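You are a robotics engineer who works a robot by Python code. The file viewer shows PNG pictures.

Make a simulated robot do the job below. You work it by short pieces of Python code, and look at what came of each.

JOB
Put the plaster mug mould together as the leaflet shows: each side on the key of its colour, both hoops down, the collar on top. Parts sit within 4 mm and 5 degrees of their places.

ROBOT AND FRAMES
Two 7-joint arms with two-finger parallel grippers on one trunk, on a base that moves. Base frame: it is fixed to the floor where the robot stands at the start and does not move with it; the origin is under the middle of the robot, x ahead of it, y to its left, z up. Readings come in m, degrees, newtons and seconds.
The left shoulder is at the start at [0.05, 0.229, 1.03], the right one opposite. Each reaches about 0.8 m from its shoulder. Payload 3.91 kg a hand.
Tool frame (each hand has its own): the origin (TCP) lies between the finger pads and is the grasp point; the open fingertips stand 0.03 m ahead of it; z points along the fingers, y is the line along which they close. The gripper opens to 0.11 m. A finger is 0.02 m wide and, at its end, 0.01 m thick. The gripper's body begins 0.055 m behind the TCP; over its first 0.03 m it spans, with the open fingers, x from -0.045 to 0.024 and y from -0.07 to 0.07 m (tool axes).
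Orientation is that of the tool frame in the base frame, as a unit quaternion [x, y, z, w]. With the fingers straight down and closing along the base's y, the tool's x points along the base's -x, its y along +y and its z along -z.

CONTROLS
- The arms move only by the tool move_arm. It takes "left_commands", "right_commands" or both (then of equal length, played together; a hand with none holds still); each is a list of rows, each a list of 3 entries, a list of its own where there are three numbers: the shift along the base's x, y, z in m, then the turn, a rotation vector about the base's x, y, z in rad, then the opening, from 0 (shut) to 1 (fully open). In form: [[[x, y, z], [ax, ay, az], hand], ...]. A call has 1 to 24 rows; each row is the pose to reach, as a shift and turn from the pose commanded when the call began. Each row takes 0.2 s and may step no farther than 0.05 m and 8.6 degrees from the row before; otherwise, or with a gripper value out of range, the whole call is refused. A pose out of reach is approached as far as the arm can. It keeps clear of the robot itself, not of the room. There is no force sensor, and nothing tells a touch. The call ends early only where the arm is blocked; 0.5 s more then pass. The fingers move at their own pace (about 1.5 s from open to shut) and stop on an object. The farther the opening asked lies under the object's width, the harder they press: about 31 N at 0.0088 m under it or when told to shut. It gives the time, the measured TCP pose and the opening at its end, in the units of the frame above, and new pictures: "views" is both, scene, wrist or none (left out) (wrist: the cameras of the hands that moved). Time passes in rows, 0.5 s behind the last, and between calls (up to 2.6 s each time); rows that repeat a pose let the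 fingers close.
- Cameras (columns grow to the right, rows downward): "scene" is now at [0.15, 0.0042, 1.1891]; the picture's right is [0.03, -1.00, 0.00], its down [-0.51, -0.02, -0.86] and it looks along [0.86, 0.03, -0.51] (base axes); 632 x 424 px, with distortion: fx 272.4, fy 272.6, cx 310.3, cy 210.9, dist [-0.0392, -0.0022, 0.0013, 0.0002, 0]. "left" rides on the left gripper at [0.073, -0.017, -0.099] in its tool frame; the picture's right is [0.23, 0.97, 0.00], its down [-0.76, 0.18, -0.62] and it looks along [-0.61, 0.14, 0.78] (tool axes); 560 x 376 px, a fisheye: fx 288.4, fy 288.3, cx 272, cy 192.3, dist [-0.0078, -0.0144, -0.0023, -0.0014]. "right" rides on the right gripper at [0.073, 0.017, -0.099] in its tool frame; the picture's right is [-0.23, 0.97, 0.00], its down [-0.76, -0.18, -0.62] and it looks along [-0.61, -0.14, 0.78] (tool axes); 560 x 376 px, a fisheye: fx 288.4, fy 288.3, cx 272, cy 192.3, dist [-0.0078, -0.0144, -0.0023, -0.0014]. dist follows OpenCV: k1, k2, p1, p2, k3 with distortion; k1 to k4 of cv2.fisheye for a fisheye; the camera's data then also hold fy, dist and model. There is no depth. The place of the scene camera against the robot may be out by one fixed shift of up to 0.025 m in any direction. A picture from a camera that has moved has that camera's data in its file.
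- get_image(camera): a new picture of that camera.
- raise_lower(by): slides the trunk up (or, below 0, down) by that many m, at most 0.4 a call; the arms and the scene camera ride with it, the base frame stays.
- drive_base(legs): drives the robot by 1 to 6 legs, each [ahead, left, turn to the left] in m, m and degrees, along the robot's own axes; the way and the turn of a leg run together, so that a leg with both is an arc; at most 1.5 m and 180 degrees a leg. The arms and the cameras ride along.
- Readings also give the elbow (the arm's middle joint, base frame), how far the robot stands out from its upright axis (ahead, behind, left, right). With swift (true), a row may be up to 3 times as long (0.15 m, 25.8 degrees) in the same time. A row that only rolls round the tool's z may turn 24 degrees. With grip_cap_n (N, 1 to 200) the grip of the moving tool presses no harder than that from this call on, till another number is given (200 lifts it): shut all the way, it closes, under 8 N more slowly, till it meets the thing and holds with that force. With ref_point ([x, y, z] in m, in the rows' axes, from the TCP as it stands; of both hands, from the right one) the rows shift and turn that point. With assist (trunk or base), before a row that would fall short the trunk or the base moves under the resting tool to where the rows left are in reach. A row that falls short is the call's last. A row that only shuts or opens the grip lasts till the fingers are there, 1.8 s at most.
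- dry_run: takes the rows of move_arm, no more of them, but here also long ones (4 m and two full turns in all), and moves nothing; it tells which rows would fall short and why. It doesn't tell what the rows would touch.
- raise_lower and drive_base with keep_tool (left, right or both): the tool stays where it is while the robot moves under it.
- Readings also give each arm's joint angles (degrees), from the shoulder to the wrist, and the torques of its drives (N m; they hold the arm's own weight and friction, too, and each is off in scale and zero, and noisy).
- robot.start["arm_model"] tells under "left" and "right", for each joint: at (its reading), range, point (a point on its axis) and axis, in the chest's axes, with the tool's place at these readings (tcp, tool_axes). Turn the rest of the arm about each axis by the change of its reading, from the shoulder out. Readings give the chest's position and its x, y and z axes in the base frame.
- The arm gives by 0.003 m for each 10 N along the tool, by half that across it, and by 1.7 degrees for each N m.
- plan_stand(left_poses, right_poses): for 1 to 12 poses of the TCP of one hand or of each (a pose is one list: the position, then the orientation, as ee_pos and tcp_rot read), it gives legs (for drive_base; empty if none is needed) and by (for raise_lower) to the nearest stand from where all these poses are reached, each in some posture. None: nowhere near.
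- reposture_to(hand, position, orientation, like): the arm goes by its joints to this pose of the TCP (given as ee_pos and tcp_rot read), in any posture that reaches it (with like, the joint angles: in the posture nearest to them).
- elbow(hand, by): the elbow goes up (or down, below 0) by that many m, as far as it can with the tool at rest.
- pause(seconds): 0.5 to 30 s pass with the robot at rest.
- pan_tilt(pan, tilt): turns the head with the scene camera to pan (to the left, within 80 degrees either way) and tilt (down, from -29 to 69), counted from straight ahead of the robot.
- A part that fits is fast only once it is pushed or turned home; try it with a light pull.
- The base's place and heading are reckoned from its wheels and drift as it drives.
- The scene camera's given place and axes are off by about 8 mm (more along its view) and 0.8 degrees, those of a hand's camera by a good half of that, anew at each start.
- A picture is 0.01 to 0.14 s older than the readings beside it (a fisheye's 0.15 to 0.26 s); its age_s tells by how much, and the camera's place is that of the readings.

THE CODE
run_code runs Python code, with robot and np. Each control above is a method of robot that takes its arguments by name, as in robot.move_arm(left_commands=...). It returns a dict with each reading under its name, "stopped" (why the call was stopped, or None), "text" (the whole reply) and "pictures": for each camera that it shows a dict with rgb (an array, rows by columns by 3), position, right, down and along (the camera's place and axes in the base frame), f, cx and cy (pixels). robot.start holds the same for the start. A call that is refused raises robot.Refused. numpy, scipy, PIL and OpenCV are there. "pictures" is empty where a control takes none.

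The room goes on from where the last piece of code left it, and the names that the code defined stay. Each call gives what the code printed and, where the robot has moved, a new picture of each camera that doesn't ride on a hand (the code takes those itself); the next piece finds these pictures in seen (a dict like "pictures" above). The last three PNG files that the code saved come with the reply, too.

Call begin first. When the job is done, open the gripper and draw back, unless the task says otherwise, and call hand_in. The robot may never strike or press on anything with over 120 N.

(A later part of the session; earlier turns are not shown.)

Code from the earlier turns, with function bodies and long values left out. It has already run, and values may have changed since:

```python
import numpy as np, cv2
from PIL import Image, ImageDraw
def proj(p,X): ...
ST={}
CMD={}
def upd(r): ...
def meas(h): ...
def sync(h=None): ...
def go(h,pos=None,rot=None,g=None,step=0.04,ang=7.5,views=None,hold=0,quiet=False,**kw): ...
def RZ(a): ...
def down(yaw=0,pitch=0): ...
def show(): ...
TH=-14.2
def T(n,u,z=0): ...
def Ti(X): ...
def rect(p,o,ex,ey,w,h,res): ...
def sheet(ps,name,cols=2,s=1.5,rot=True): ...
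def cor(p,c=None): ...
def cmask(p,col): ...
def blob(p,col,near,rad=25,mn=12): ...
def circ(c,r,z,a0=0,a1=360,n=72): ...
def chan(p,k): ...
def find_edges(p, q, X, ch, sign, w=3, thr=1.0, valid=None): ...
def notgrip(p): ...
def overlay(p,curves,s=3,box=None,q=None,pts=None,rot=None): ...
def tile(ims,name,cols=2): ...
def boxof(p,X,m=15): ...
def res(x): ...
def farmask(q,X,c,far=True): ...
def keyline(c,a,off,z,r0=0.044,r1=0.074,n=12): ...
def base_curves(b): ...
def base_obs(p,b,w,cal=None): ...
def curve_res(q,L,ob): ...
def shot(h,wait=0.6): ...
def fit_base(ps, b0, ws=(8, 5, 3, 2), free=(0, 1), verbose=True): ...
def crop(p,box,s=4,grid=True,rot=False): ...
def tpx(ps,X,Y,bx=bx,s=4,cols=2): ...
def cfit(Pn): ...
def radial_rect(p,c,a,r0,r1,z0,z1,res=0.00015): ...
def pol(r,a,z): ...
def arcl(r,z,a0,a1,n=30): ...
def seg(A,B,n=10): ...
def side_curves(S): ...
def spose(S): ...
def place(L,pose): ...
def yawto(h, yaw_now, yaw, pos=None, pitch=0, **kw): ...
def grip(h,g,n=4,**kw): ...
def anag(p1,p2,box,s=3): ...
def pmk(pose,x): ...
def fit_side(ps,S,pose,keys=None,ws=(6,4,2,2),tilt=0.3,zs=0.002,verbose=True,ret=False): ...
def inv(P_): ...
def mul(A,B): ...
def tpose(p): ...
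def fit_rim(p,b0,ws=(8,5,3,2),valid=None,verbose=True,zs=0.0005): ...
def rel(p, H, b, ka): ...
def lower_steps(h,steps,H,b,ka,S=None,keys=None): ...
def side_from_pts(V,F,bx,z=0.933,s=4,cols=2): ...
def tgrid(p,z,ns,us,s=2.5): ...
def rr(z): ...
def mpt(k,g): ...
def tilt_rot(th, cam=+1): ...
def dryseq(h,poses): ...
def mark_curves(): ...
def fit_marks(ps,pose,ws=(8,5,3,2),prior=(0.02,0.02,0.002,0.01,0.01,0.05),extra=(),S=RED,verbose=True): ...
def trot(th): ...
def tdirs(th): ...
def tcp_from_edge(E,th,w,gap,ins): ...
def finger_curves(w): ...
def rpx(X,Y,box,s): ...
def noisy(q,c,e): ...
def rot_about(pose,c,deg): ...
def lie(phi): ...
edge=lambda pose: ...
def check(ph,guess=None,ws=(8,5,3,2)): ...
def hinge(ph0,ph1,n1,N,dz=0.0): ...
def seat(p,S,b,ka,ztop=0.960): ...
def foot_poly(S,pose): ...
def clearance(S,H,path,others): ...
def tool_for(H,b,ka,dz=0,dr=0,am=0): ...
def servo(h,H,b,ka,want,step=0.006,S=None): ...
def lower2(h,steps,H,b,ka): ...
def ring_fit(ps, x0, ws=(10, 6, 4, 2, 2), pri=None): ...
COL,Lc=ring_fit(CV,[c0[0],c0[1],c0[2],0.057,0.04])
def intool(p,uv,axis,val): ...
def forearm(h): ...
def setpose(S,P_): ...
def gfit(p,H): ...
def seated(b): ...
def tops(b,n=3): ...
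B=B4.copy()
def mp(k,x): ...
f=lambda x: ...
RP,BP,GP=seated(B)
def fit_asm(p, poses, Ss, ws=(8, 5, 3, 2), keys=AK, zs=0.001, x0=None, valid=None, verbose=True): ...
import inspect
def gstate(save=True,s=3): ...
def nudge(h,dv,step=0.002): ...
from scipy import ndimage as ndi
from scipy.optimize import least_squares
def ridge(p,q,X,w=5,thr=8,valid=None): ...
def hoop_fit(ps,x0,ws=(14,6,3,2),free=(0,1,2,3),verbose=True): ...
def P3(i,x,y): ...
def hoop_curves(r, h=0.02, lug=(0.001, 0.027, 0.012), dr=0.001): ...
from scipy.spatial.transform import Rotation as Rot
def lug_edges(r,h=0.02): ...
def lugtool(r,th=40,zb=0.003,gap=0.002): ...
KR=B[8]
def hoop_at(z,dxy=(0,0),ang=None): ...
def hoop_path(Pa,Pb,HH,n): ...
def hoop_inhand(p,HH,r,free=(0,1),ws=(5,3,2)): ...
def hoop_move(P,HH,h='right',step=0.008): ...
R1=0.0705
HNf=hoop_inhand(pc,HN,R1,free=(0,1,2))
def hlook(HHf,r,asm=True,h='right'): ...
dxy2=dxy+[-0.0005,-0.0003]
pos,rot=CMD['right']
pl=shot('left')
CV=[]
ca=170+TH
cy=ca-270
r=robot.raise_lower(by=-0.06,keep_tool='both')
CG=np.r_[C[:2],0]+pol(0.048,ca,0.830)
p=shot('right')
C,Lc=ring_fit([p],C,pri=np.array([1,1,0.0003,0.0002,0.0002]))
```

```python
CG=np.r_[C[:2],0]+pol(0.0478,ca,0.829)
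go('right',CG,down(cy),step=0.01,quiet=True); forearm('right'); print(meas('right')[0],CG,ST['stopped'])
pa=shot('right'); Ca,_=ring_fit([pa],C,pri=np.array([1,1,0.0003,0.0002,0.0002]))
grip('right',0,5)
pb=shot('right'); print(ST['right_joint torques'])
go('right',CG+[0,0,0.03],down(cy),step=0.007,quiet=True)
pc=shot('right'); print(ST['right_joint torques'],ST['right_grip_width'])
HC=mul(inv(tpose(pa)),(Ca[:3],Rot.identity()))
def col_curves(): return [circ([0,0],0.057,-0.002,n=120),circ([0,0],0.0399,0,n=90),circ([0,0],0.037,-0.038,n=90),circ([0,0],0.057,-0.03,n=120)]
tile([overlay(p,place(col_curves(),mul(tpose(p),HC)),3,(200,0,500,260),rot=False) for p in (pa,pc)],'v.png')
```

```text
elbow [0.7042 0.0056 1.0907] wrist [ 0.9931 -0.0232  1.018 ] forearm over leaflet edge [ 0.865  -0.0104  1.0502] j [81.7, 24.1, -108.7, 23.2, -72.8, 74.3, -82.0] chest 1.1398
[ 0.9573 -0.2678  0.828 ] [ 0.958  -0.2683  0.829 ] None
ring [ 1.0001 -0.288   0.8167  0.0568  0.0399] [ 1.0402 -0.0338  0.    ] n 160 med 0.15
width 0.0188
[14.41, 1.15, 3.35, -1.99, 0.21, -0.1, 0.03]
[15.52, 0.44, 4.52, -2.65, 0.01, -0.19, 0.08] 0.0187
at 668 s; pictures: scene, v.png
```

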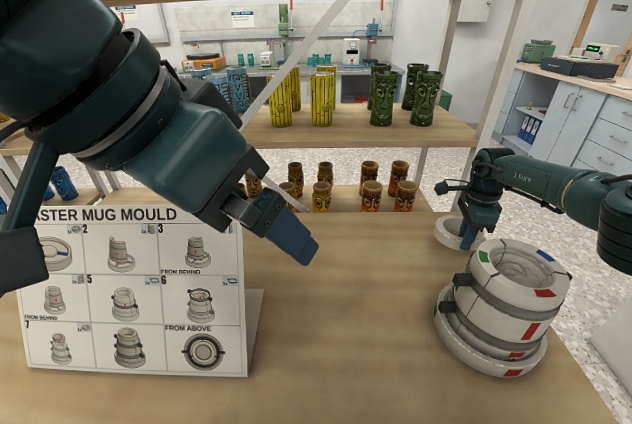

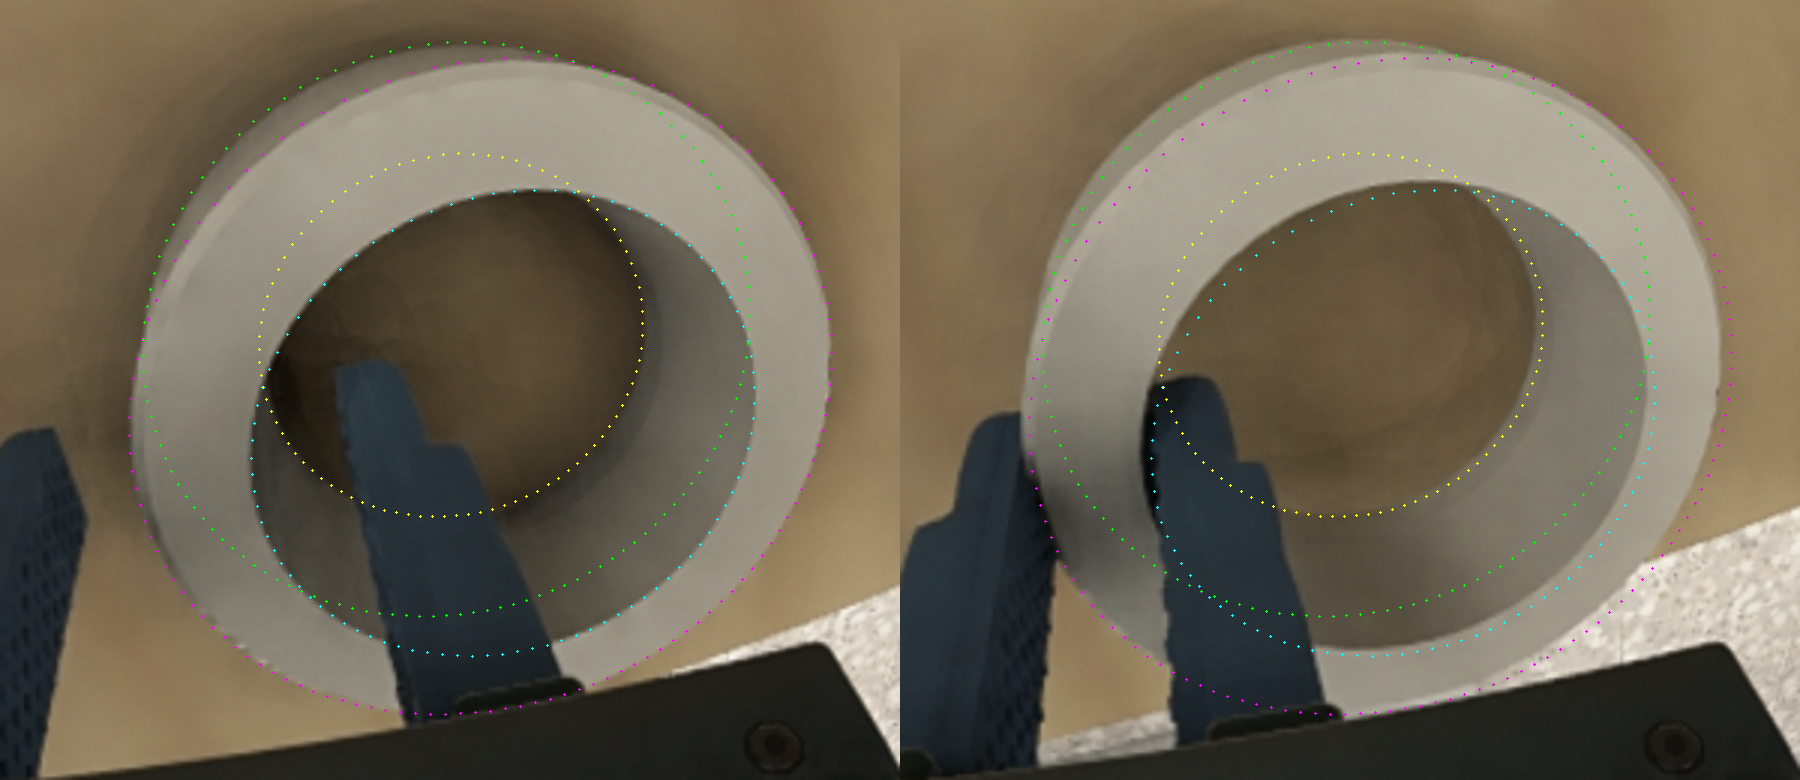

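```python
go('right',CG+[0,0,0.235],down(cy),step=0.025,quiet=True); forearm('right')
r=robot.raise_lower(by=0.055,keep_tool='both'); upd(r); print(r['stopped'],ST['chest position']); sync()
def col_inhand(ps,HC,free=(0,1,2,3,4),ws=(6,4,2,2)):
    x=np.zeros(6); free=list(free); L=col_curves()[:2]
    mkP=lambda x: mul(HC,(x[:3],Rot.from_rotvec(x[3:])))
    for w in ws:
        O=[]
        for p in ps:
            q=cor(p); ng=notgrip(p); Pw=mul(tpose(p),mkP(x)); X=place(L,Pw)
            ix,uv,nr=find_edges(p,q,X[0],'S',0,w,4,ng); k=farmask(q,X[0],Pw[0])[ix]<-0.02
            O.append([(0,ix[k],uv[k],nr[k]),(1,)+find_edges(p,q,X[1],'L',0,w,5,ng)])
        def f(y):
            xx=x.copy(); xx[free]=y
            return np.concatenate([curve_res(cor(p),place(L,mul(tpose(p),mkP(xx))),o) for p,o in zip(ps,O)])
        s=least_squares(f,x[free],loss='cauchy',f_scale=0.6,x_scale=1e-3); x[free]=s.x
    print('col inhand',(x[:3]*1e3).round(1),np.degrees(x[3:]).round(2),len(s.fun),np.median(abs(s.fun)).round(2)); return mkP(x)
col_inhand([pa],HC); col_inhand([pc],HC); pd=shot('right'); col_inhand([pd],HC); HCf=col_inhand([pc,pd],HC); col_inhand([pc,pd],HC,free=(0,1,2))
print(mul(CMD['right'],HCf)[1].as_euler('xyz',degrees=True))
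go('right',np.r_[B[:2],0]+pol(0.048,ca,1.064),down(cy),step=0.025,quiet=True); forearm('right')
go('left',T(0.69,0.32,1.10),down(TH-55,38),quiet=True); go('left',T(0.70,0.24,1.00),down(TH-62,46),step=0.03,quiet=True)
p=shot('right'); pl=shot('left',0); Pc=mul(tpose(p),HCf)
tile([overlay(p,place(col_curves(),Pc)+tops(B),3,(200,0,500,260),rot=False),overlay(pl,place(col_curves(),Pc)+tops(B),3,(130,0,430,260),rot=True)],'v.png')
```

```text
elbow [ 0.6974 -0.0007  1.2083] wrist [ 0.9942 -0.0238  1.2538] forearm over leaflet edge [ 0.865  -0.0138  1.234 ] j [104.8, 25.3, -107.0, 25.6, -75.1, 97.6, -80.8] chest 1.1398
None [0.4416, 0.2458, 1.1906]
col inhand [-0.1 -0.1 -0.4] [-0.28 -0.29  0.  ] 155 0.16
col inhand [-0.5  1.2 -1.5] [-0.3   0.57  0.  ] 111 0.19
col inhand [-0.5  1.3 -1.4] [-0.17  0.3   0.  ] 67 0.15
col inhand [-0.5  1.2 -1.5] [-0.28  0.54  0.  ] 175 0.2
col inhand [-0.6  1.3 -1.4] [0. 0. 0.] 177 0.28
[-0.0675  0.7959 -0.0241]
elbow [ 0.5162 -0.1738  1.2434] wrist [0.7524 0.0148 1.2536] forearm over leaflet edge [0.865  0.1047 1.2585] j [117.7, 72.4, -110.5, 116.7, -80.1, 91.6, -37.1] chest 1.1962
at 678 s; pictures: scene, v.png
```

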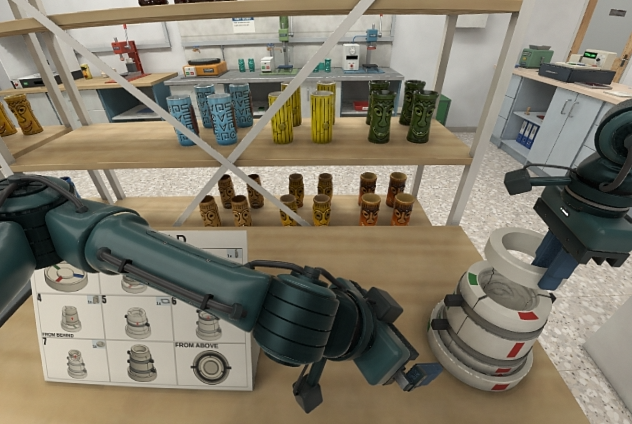

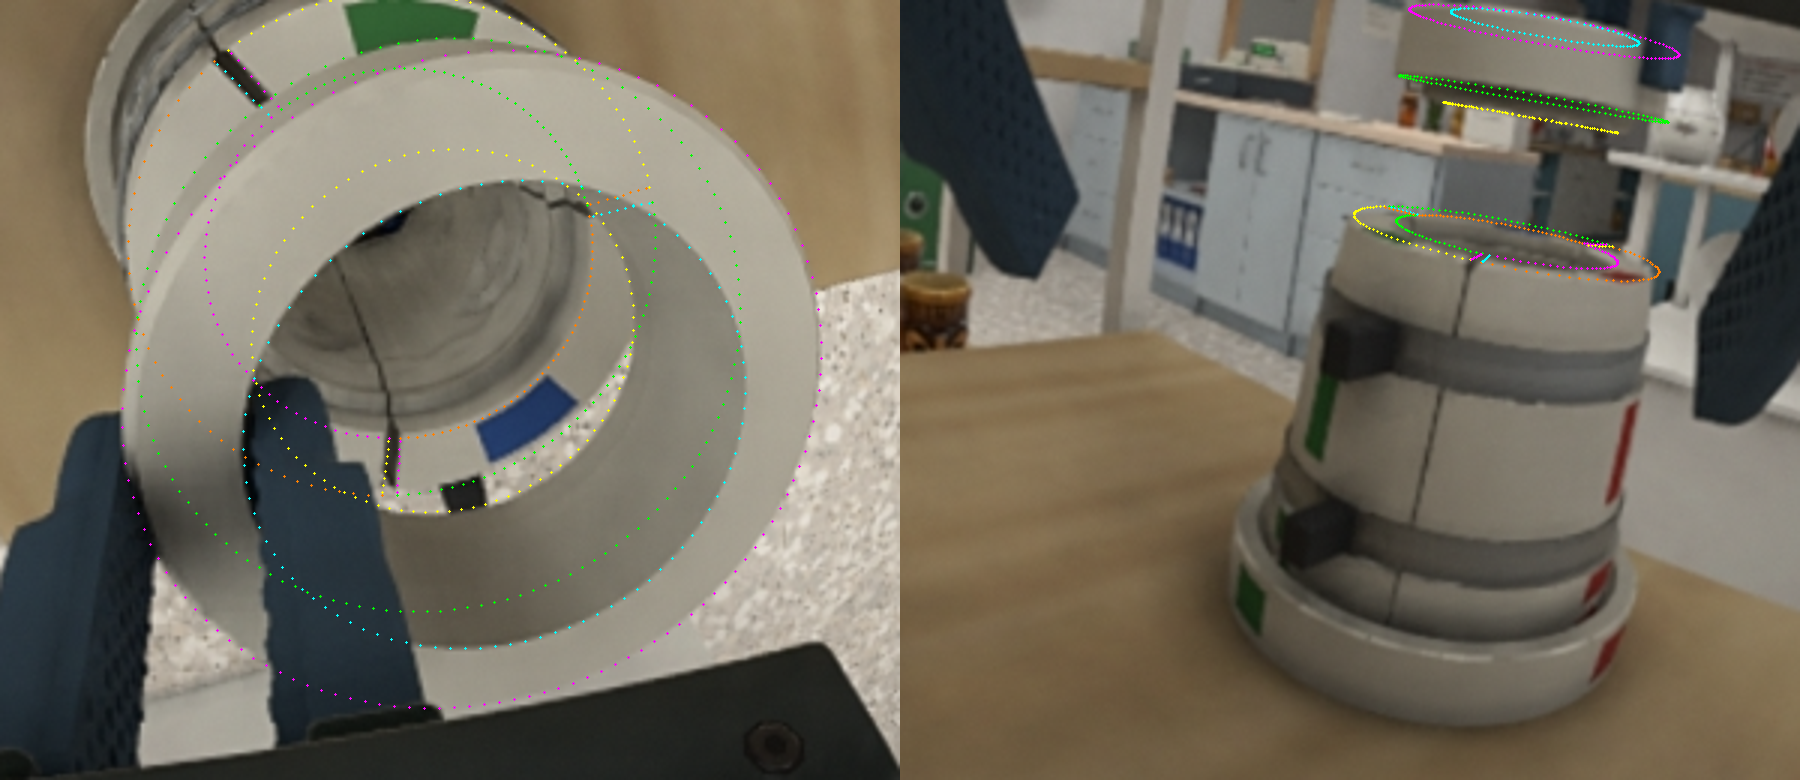

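```python
import cv2
def colmask(p,HCf):
    q=cor(p); X=place(col_curves(),mul(tpose(p),HCf)); U=[proj(q,x).round().astype(np.int32) for x in X]
    m=np.zeros((376,560),np.uint8); cv2.fillConvexPoly(m,cv2.convexHull(np.vstack([U[0],U[3]])),1)
    a=np.zeros_like(m); b=np.zeros_like(m); cv2.fillPoly(a,[U[1]],1); cv2.fillPoly(b,[U[2]],1)
    m[(a&b)>0]=0
    return ~ndi.binary_dilation(m>0,iterations=4)
def clook(asm=True):
    p=shot('right'); pl=shot('left',0); Pc=mul(tpose(p),HCf); La=[]
    bot=Pc[0]+Pc[1].apply([0,0,-0.038]); x=np.zeros(4)
    if asm:
        x,La=fit_asm(p,[spose(RP),spose(BP),spose(GP)],[RP,BP,GP],valid=colmask(p,HCf),ws=(5,3,2),x0=np.array([0,0,-0.0015,0]))
    print('bottom-mould',((bot-np.r_[B[:2],0]-x[:3])*1e3).round(1),'raw',((bot-np.r_[B[:2],0])*1e3).round(1),Pc[1].as_euler('xyz',degrees=True).round(2),'tq',ST['right_joint torques'])
    a=overlay(p,La,3,(190,0,490,250),rot=False) if asm else Image.fromarray(p['rgb']).crop((190,0,490,250)).resize((900,750),Image.BICUBIC)
    b=Image.fromarray(pl['rgb']).rotate(180).crop((255,130,405,255)).resize((900,750),Image.BICUBIC)
    W=Image.new('RGB',(1806,750)); W.paste(a,(0,0)); W.paste(b,(906,0)); W.save('v.png'); return p,pl,(bot-np.r_[B[:2],0]-x[:3])
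def col_at(zb,d): return (np.r_[B[:2]+d,zb+0.038],Rot.from_euler('xyz',[0,0.3,0],degrees=True))
p,pl,e=clook()
dc=np.array([-0.0012,-0.001])
hoop_move(col_at(0.985,dc),HCf,step=0.008); p,pl,e=clook()
hoop_move(col_at(0.966,dc),HCf,step=0.004); p,pl,e=clook()
```

```text
asm [ 0.4  0.6 -1.7] 0.02 n 80 med 0.25
bottom-mould [  -1.1    1.7 1014.9] raw [  -0.7    2.3 1013.2] [ 0.12  0.57 -0.01] tq [7.99, -3.79, 9.11, -1.3, -0.02, -0.13, 0.13]
asm [ 0.3 -0.1  0.2] 0.07 n 48 med 0.44
bottom-mould [ -1.   -0.5 985.8] raw [ -0.7  -0.6 986. ] [-0.01  0.2   0.03] tq [8.03, -3.6, 9.44, -1.18, -0.07, -0.12, 0.06]
asm [-0.2  0.7  0.2] -0.12 n 23 med 0.13
bottom-mould [ -1.   -0.2 967.1] raw [ -1.2   0.5 967.4] [ 0.07  0.24 -0.08] tq [8.28, -2.58, 9.35, -1.1, -0.04, -0.08, 0.08]
at 683 s; pictures: scene, v.png
```

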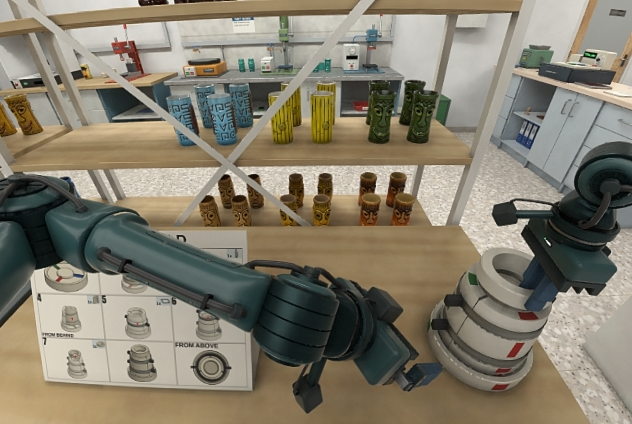

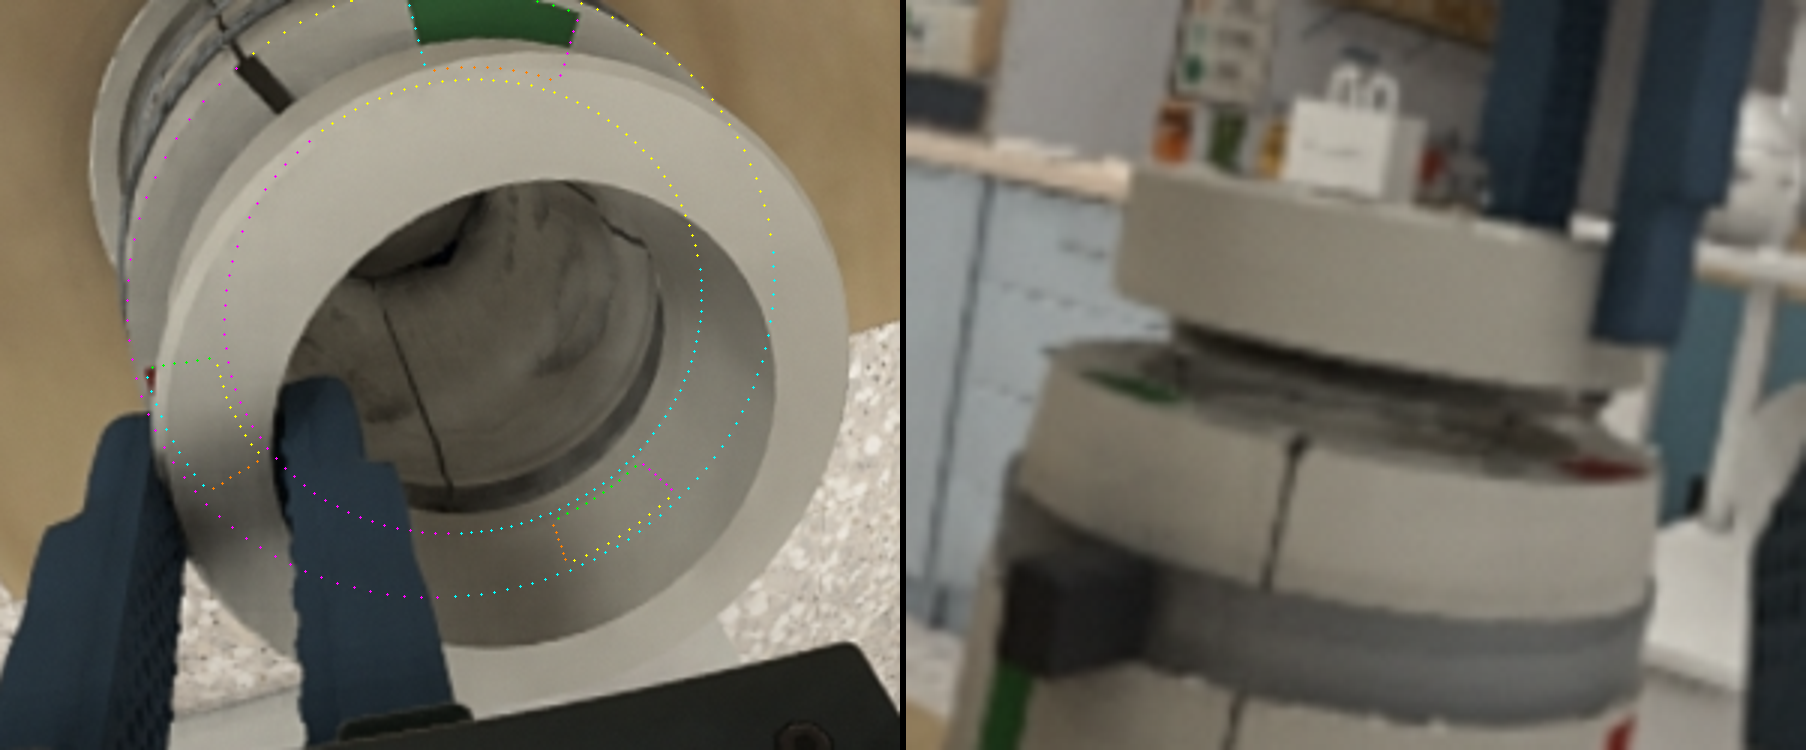

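```python
dc=np.array([-0.0003,-0.0008])
for z in (0.961,0.957,0.954,0.952,0.950,0.948,0.946):
    hoop_move(col_at(z,dc),HCf,step=0.002); p,pl,e=clook(asm=False)
    tq=ST['right_joint torques']
    if tq[0]<7.0 or tq[2]<7.9: break
```

```text
bottom-mould [ -1.4  -1.4 960.8] raw [ -1.4  -1.4 960.8] [ 0.1   0.25 -0.02] tq [8.74, -2.47, 9.18, -1.06, -0.03, -0.14, 0.12]
bottom-mould [ -0.1   0.7 957.5] raw [ -0.1   0.7 957.5] [-0.    0.34 -0.04] tq [7.99, -2.39, 9.35, -1.22, -0.01, -0.12, 0.13]
bottom-mould [  0.2  -0.4 954. ] raw [  0.2  -0.4 954. ] [ 0.    0.26 -0.03] tq [8.2, -2.68, 9.15, -1.09, -0.03, -0.14, 0.09]
bottom-mould [  0.1  -0.5 951.2] raw [  0.1  -0.5 951.2] [ 0.04  0.26 -0.05] tq [8.29, -2.94, 9.18, -0.83, 0.0, -0.18, 0.1]
bottom-mould [ -0.8  -0.3 951.4] raw [ -0.8  -0.3 951.4] [-0.13  0.19  0.04] tq [7.6, -2.1, 8.69, -0.99, 0.04, -0.12, 0.08]
bottom-mould [ -0.4  -0.7 950.9] raw [ -0.4  -0.7 950.9] [-0.69 -0.33 -0.08] tq [6.64, -2.32, 7.03, -0.85, 0.3, -0.08, 0.08]
at 690 s; pictures: scene, v.png
```

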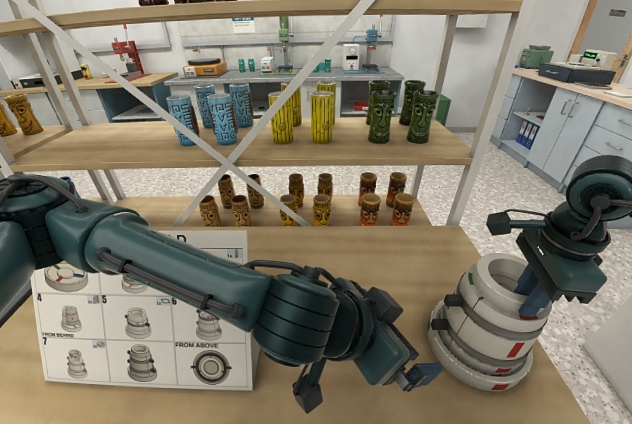

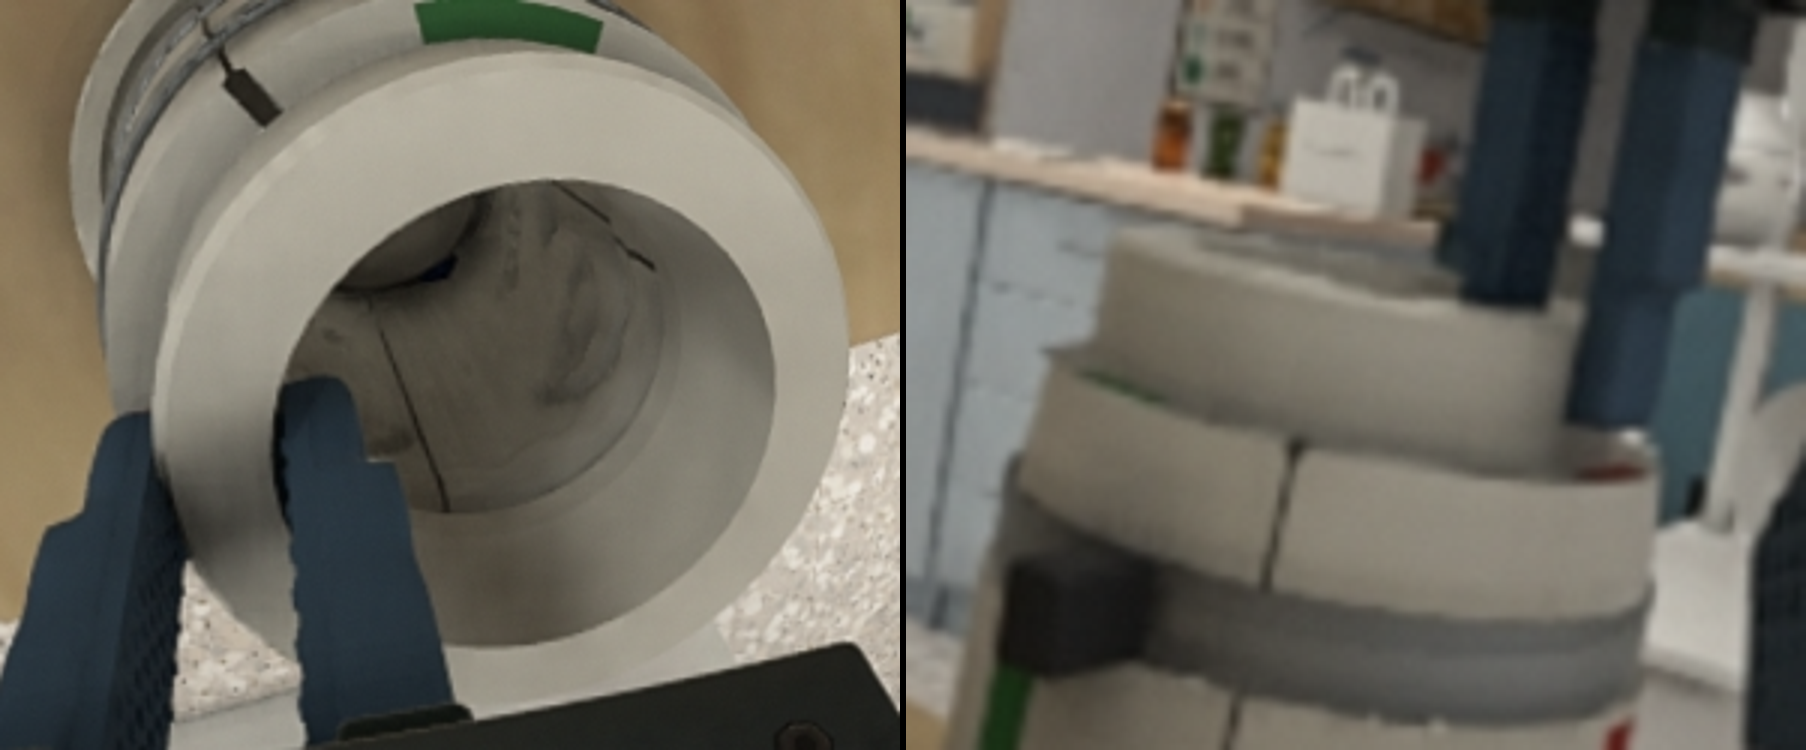

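```python
hoop_move(col_at(0.950,dc),HCf,step=0.002)
grip('right',0.026/0.11,3); grip('right',0.042/0.11,3)
pos,rot=CMD['right']
go('right',pos+[0,0,0.05],rot,step=0.01,quiet=True)
go('right',T(0.80,0.06,1.10),rot,g=1.0,step=0.02,quiet=True)
FV=[shot('right')]; pl=shot('left',0)
yawto('right',cy,-190,T(0.78,0.02,1.11)); FV.append(shot('right'))
yawto('right',-190,-270,T(0.80,-0.04,1.11)); FV.append(shot('right'))
yw=-270
sheet(FV+[pl],'v.png',rot=False)
```

```text
width 0.0255
width 0.0415
right at [ 0.7616 -0.1711  1.1105] err [0.5265 0.8509 0.5   ] j [125.8, 65.4, -113.4, 108.5, -74.1, 94.6, 36.5]
right at [ 0.7658 -0.235   1.1105] err [0.056  0.0237 0.5   ] j [128.7, 67.1, -119.1, 98.5, -75.0, 95.6, 104.1]
at 703 s; pictures: scene, v.png
```

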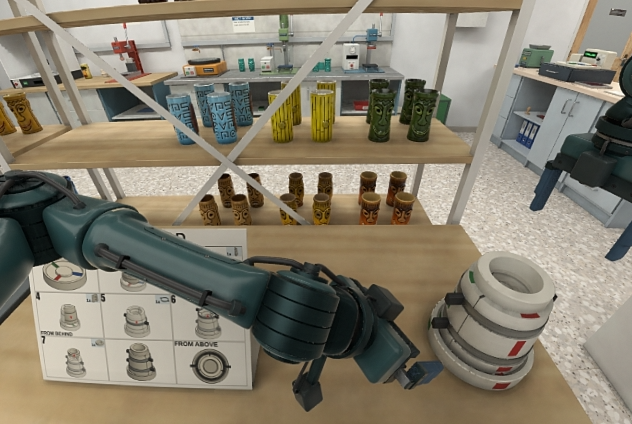

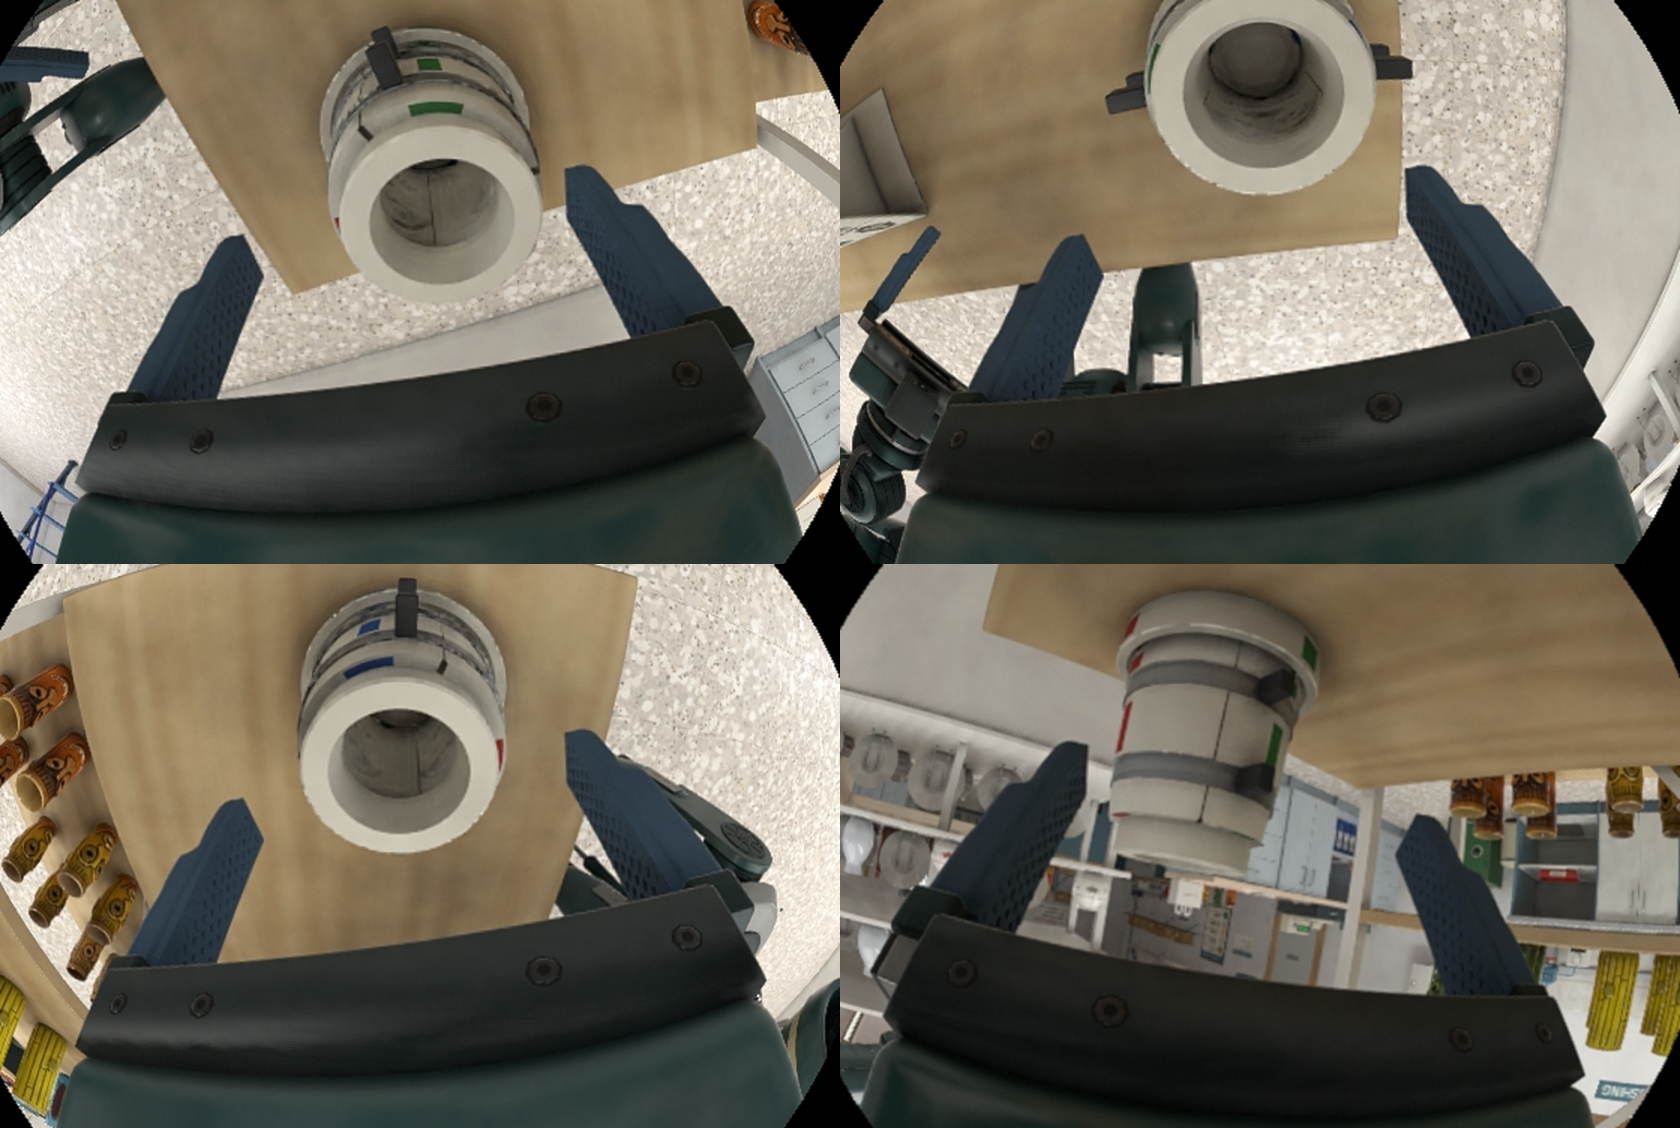

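```python
for p in FV:
    Cf,Lc=ring_fit([p],np.r_[B[:2],0.989,0.0568,0.0399],ws=(5,3,2,2),pri=np.array([1,1,1,0.0001,0.0001]))
    print('collar-base',((Cf[:2]-B[:2])*1e3).round(1),'top z',Cf[2].round(4))
WW=(np.r_[B[:2],0.857],RZ(KR+90)); WN=(np.r_[B[:2],0.934],RZ(KR+90))
ims=[overlay(p,place(hoop_curves(0.0778)[2::2],WW)+place(hoop_curves(R1)[2::2],WN)+[circ(B[:2],0.057,0.987,n=90),circ(B[:2],B[2],B[4]-0.002,n=90)],4,bx,rot=False) for p,bx in zip([FV[0],FV[2]],[(170,0,400,210),(160,0,390,210)])]
tile(ims,'v.png')
go('left',T(0.68,0.32,1.10),down(TH-45,35),quiet=True); go('left',T(0.66,0.52,1.12),down(TH-10,15),quiet=True)
dryseq('left',[(T(0.67,0.57,1.00),down(TH,12))])
go('left',T(0.67,0.57,1.00),down(TH,12),step=0.025,quiet=True); print(ST['stopped'],ST['left_elbow'])
pl=shot('left')
Image.fromarray(pl['rgb']).rotate(180).crop((100,110,460,376)).resize((1800,1330),Image.LANCZOS).save('v2.png')
```

```text
ring [ 0.7806 -0.1877  0.9897  0.0568  0.0399] [0.8028 0.0095 0.    ] n 110 med 0.12
collar-base [3.3 1.7] top z 0.9897
ring [ 0.7785 -0.1907  0.9898  0.0568  0.0398] [0.8015 0.0061 0.    ] n 149 med 0.08
collar-base [ 1.3 -1.3] top z 0.9898
ring [ 0.7778 -0.1926  0.9908  0.0568  0.0398] [0.8012 0.004  0.    ] n 168 med 0.14
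collar-base [ 0.5 -3.3] top z 0.9908
left hand would fall short: row 1 (row 1: joint 4 at its end (1 is at the shoulder); short by 0.125 m and 10.0 degrees; the last pose is in reach with the trunk moved by -0.1 m; with assist the robot looks for a place from which the rows are in reach)
None [0.7667, 0.6552, 1.2601]
at 707 s; pictures: scene, v.png, v2.png
```

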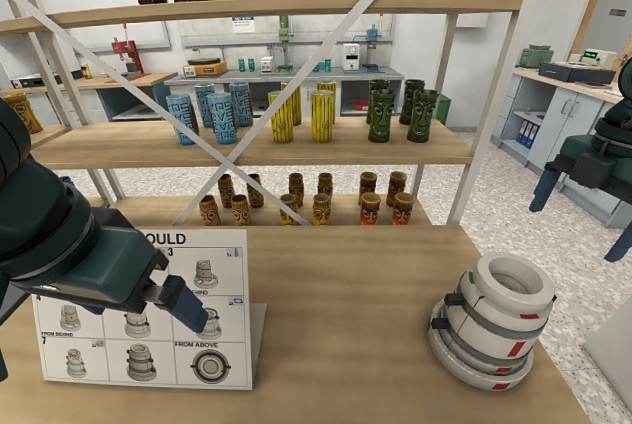

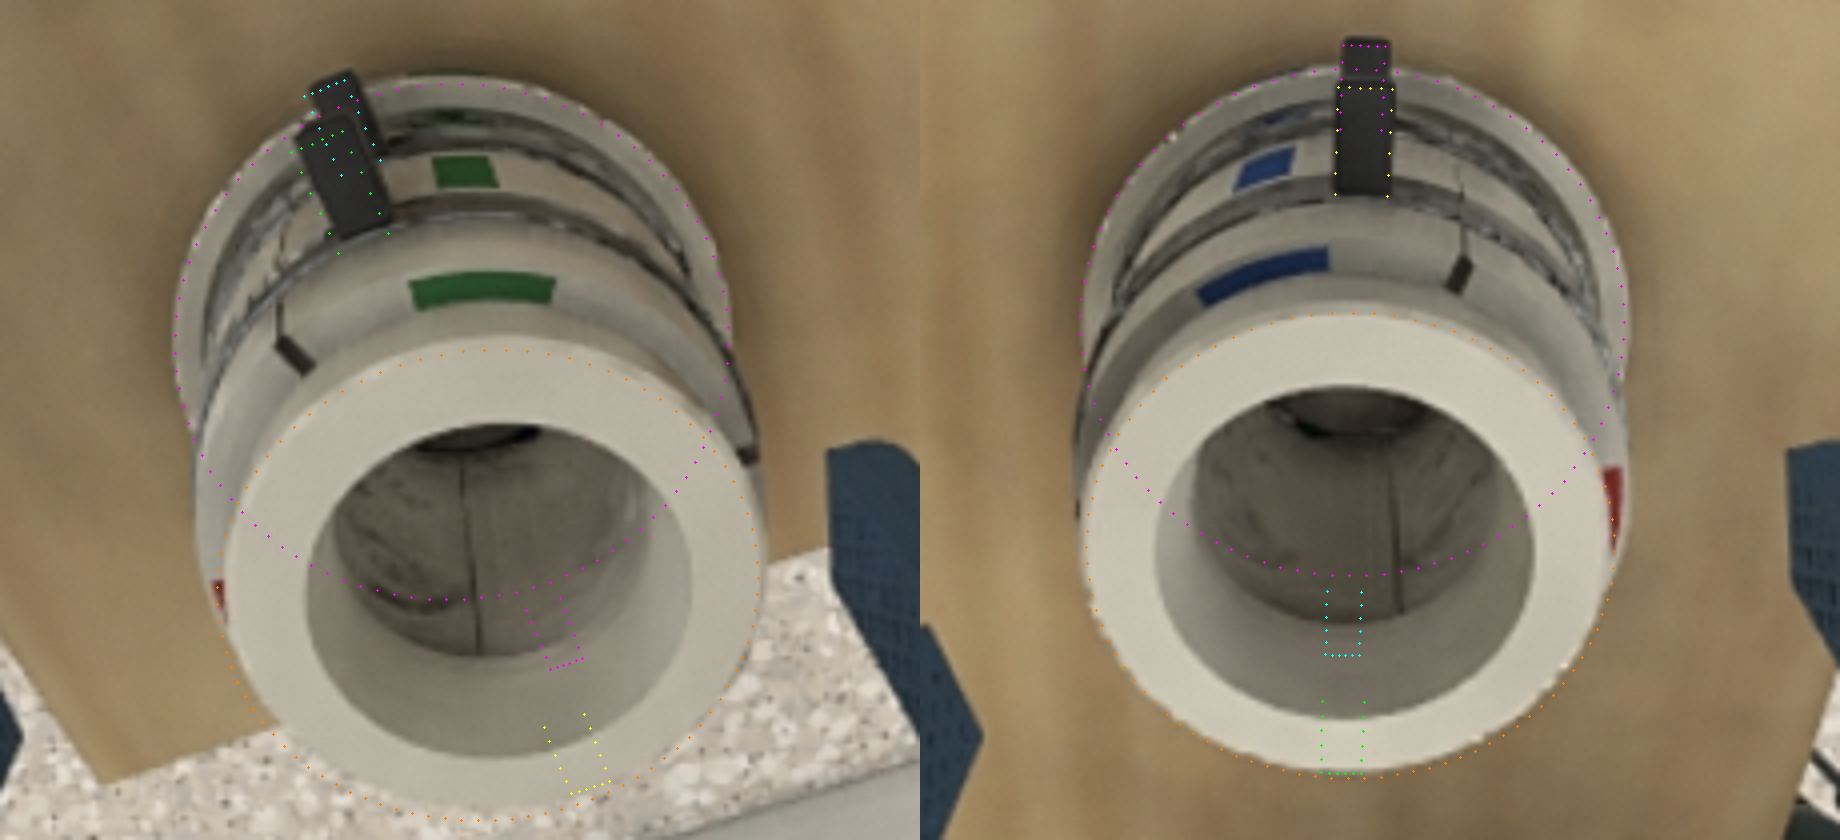

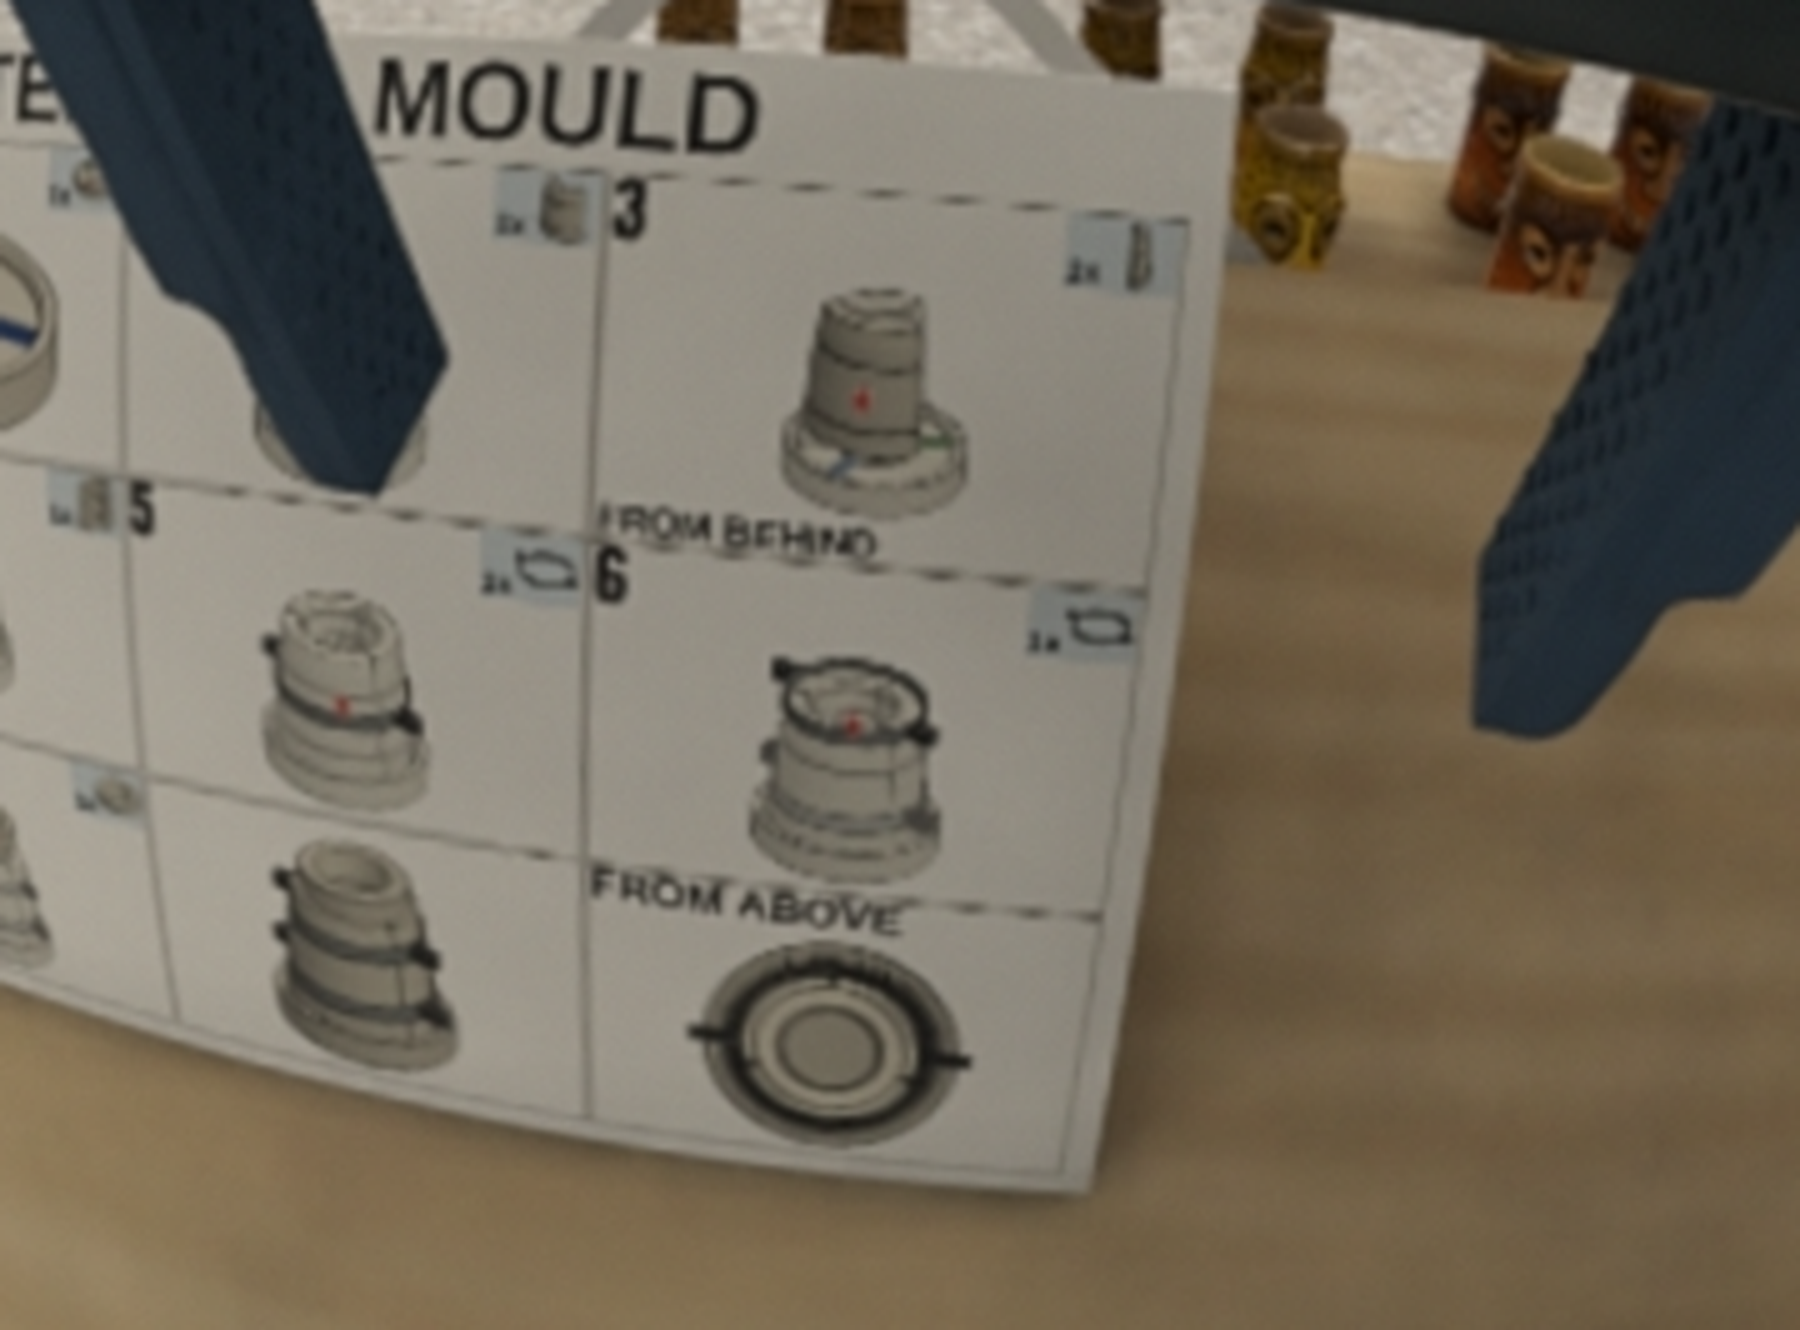

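```python
sync(); print(Ti(meas('left')[0]),ST['left_joint angles'])
go('left',T(0.72,0.62,1.19),down(TH,15),g=1.0,step=0.03,quiet=True); print(ST['stopped'],Ti(meas('left')[0]))
go('right',T(0.78,-0.10,1.18),down(-270),step=0.03,quiet=True)
yawto('right',-270,-150,T(0.68,-0.17,1.18)); print(ST['stopped'],ST['right_grip_width'],ST['left_grip_width'])
upd(robot.pause(seconds=3))
r=robot.pan_tilt(pan=-30,tilt=38); upd(r)
ps=shot('scene')
Image.fromarray(ps['rgb']).crop((200,90,470,340)).resize((1080,1000),Image.LANCZOS).save('v.png')
```

```text
[0.6614 0.5223 1.1164] [111.3, 58.2, -82.3, 144.0, 103.1, -92.5, 77.5]
None [0.7196 0.6187 1.1884]
right at [ 0.6516 -0.3195  1.1798] err [34.0794 12.1147 -0.2   ] j [163.7, 84.4, -136.3, 97.8, -80.2, 115.9, 2.2]
None 0.1099 0.11
at 717 s; pictures: scene, v.png
```

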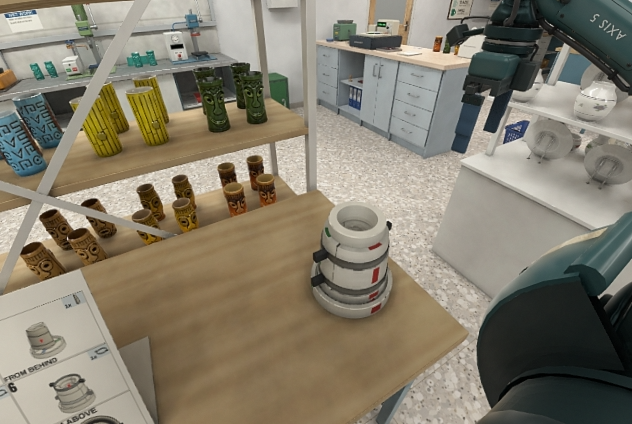

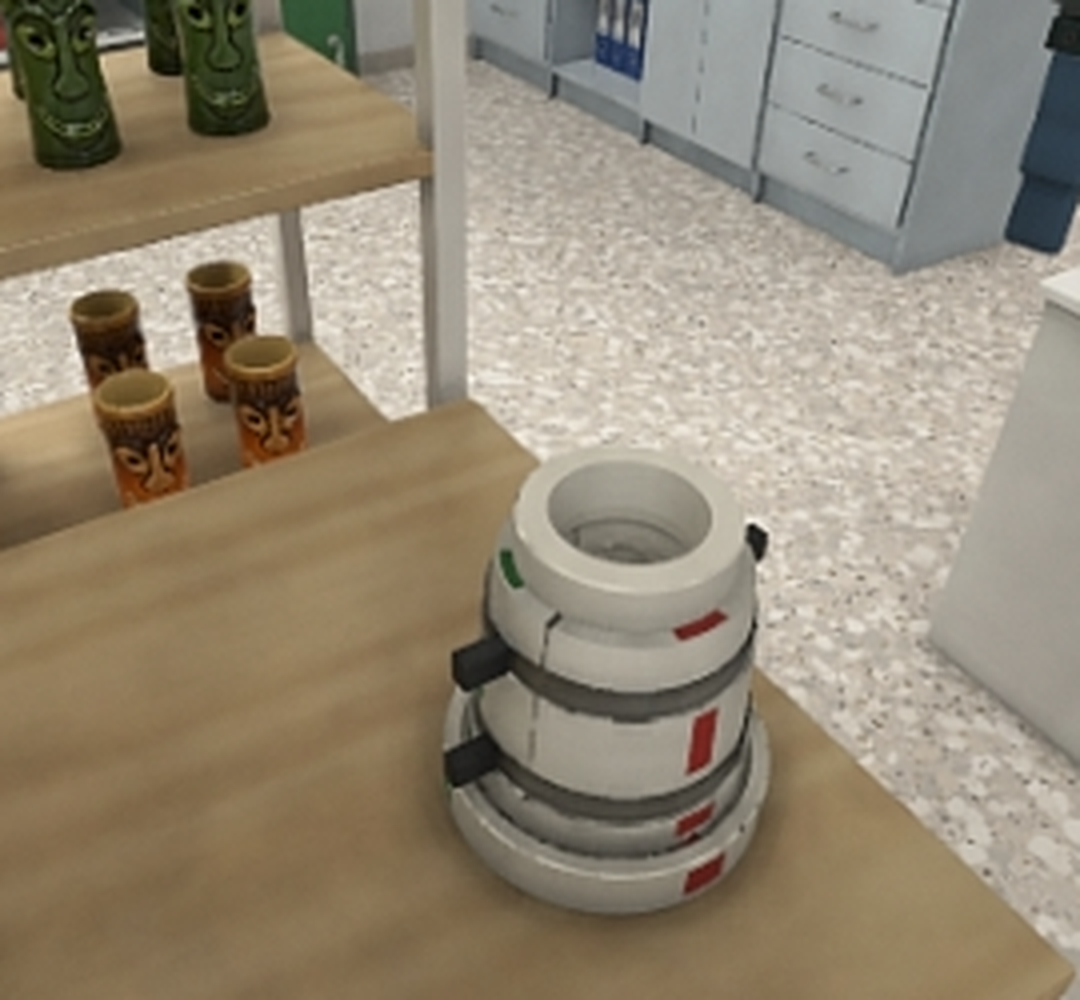

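Request:
hand_in()

```text
Handed in.
```

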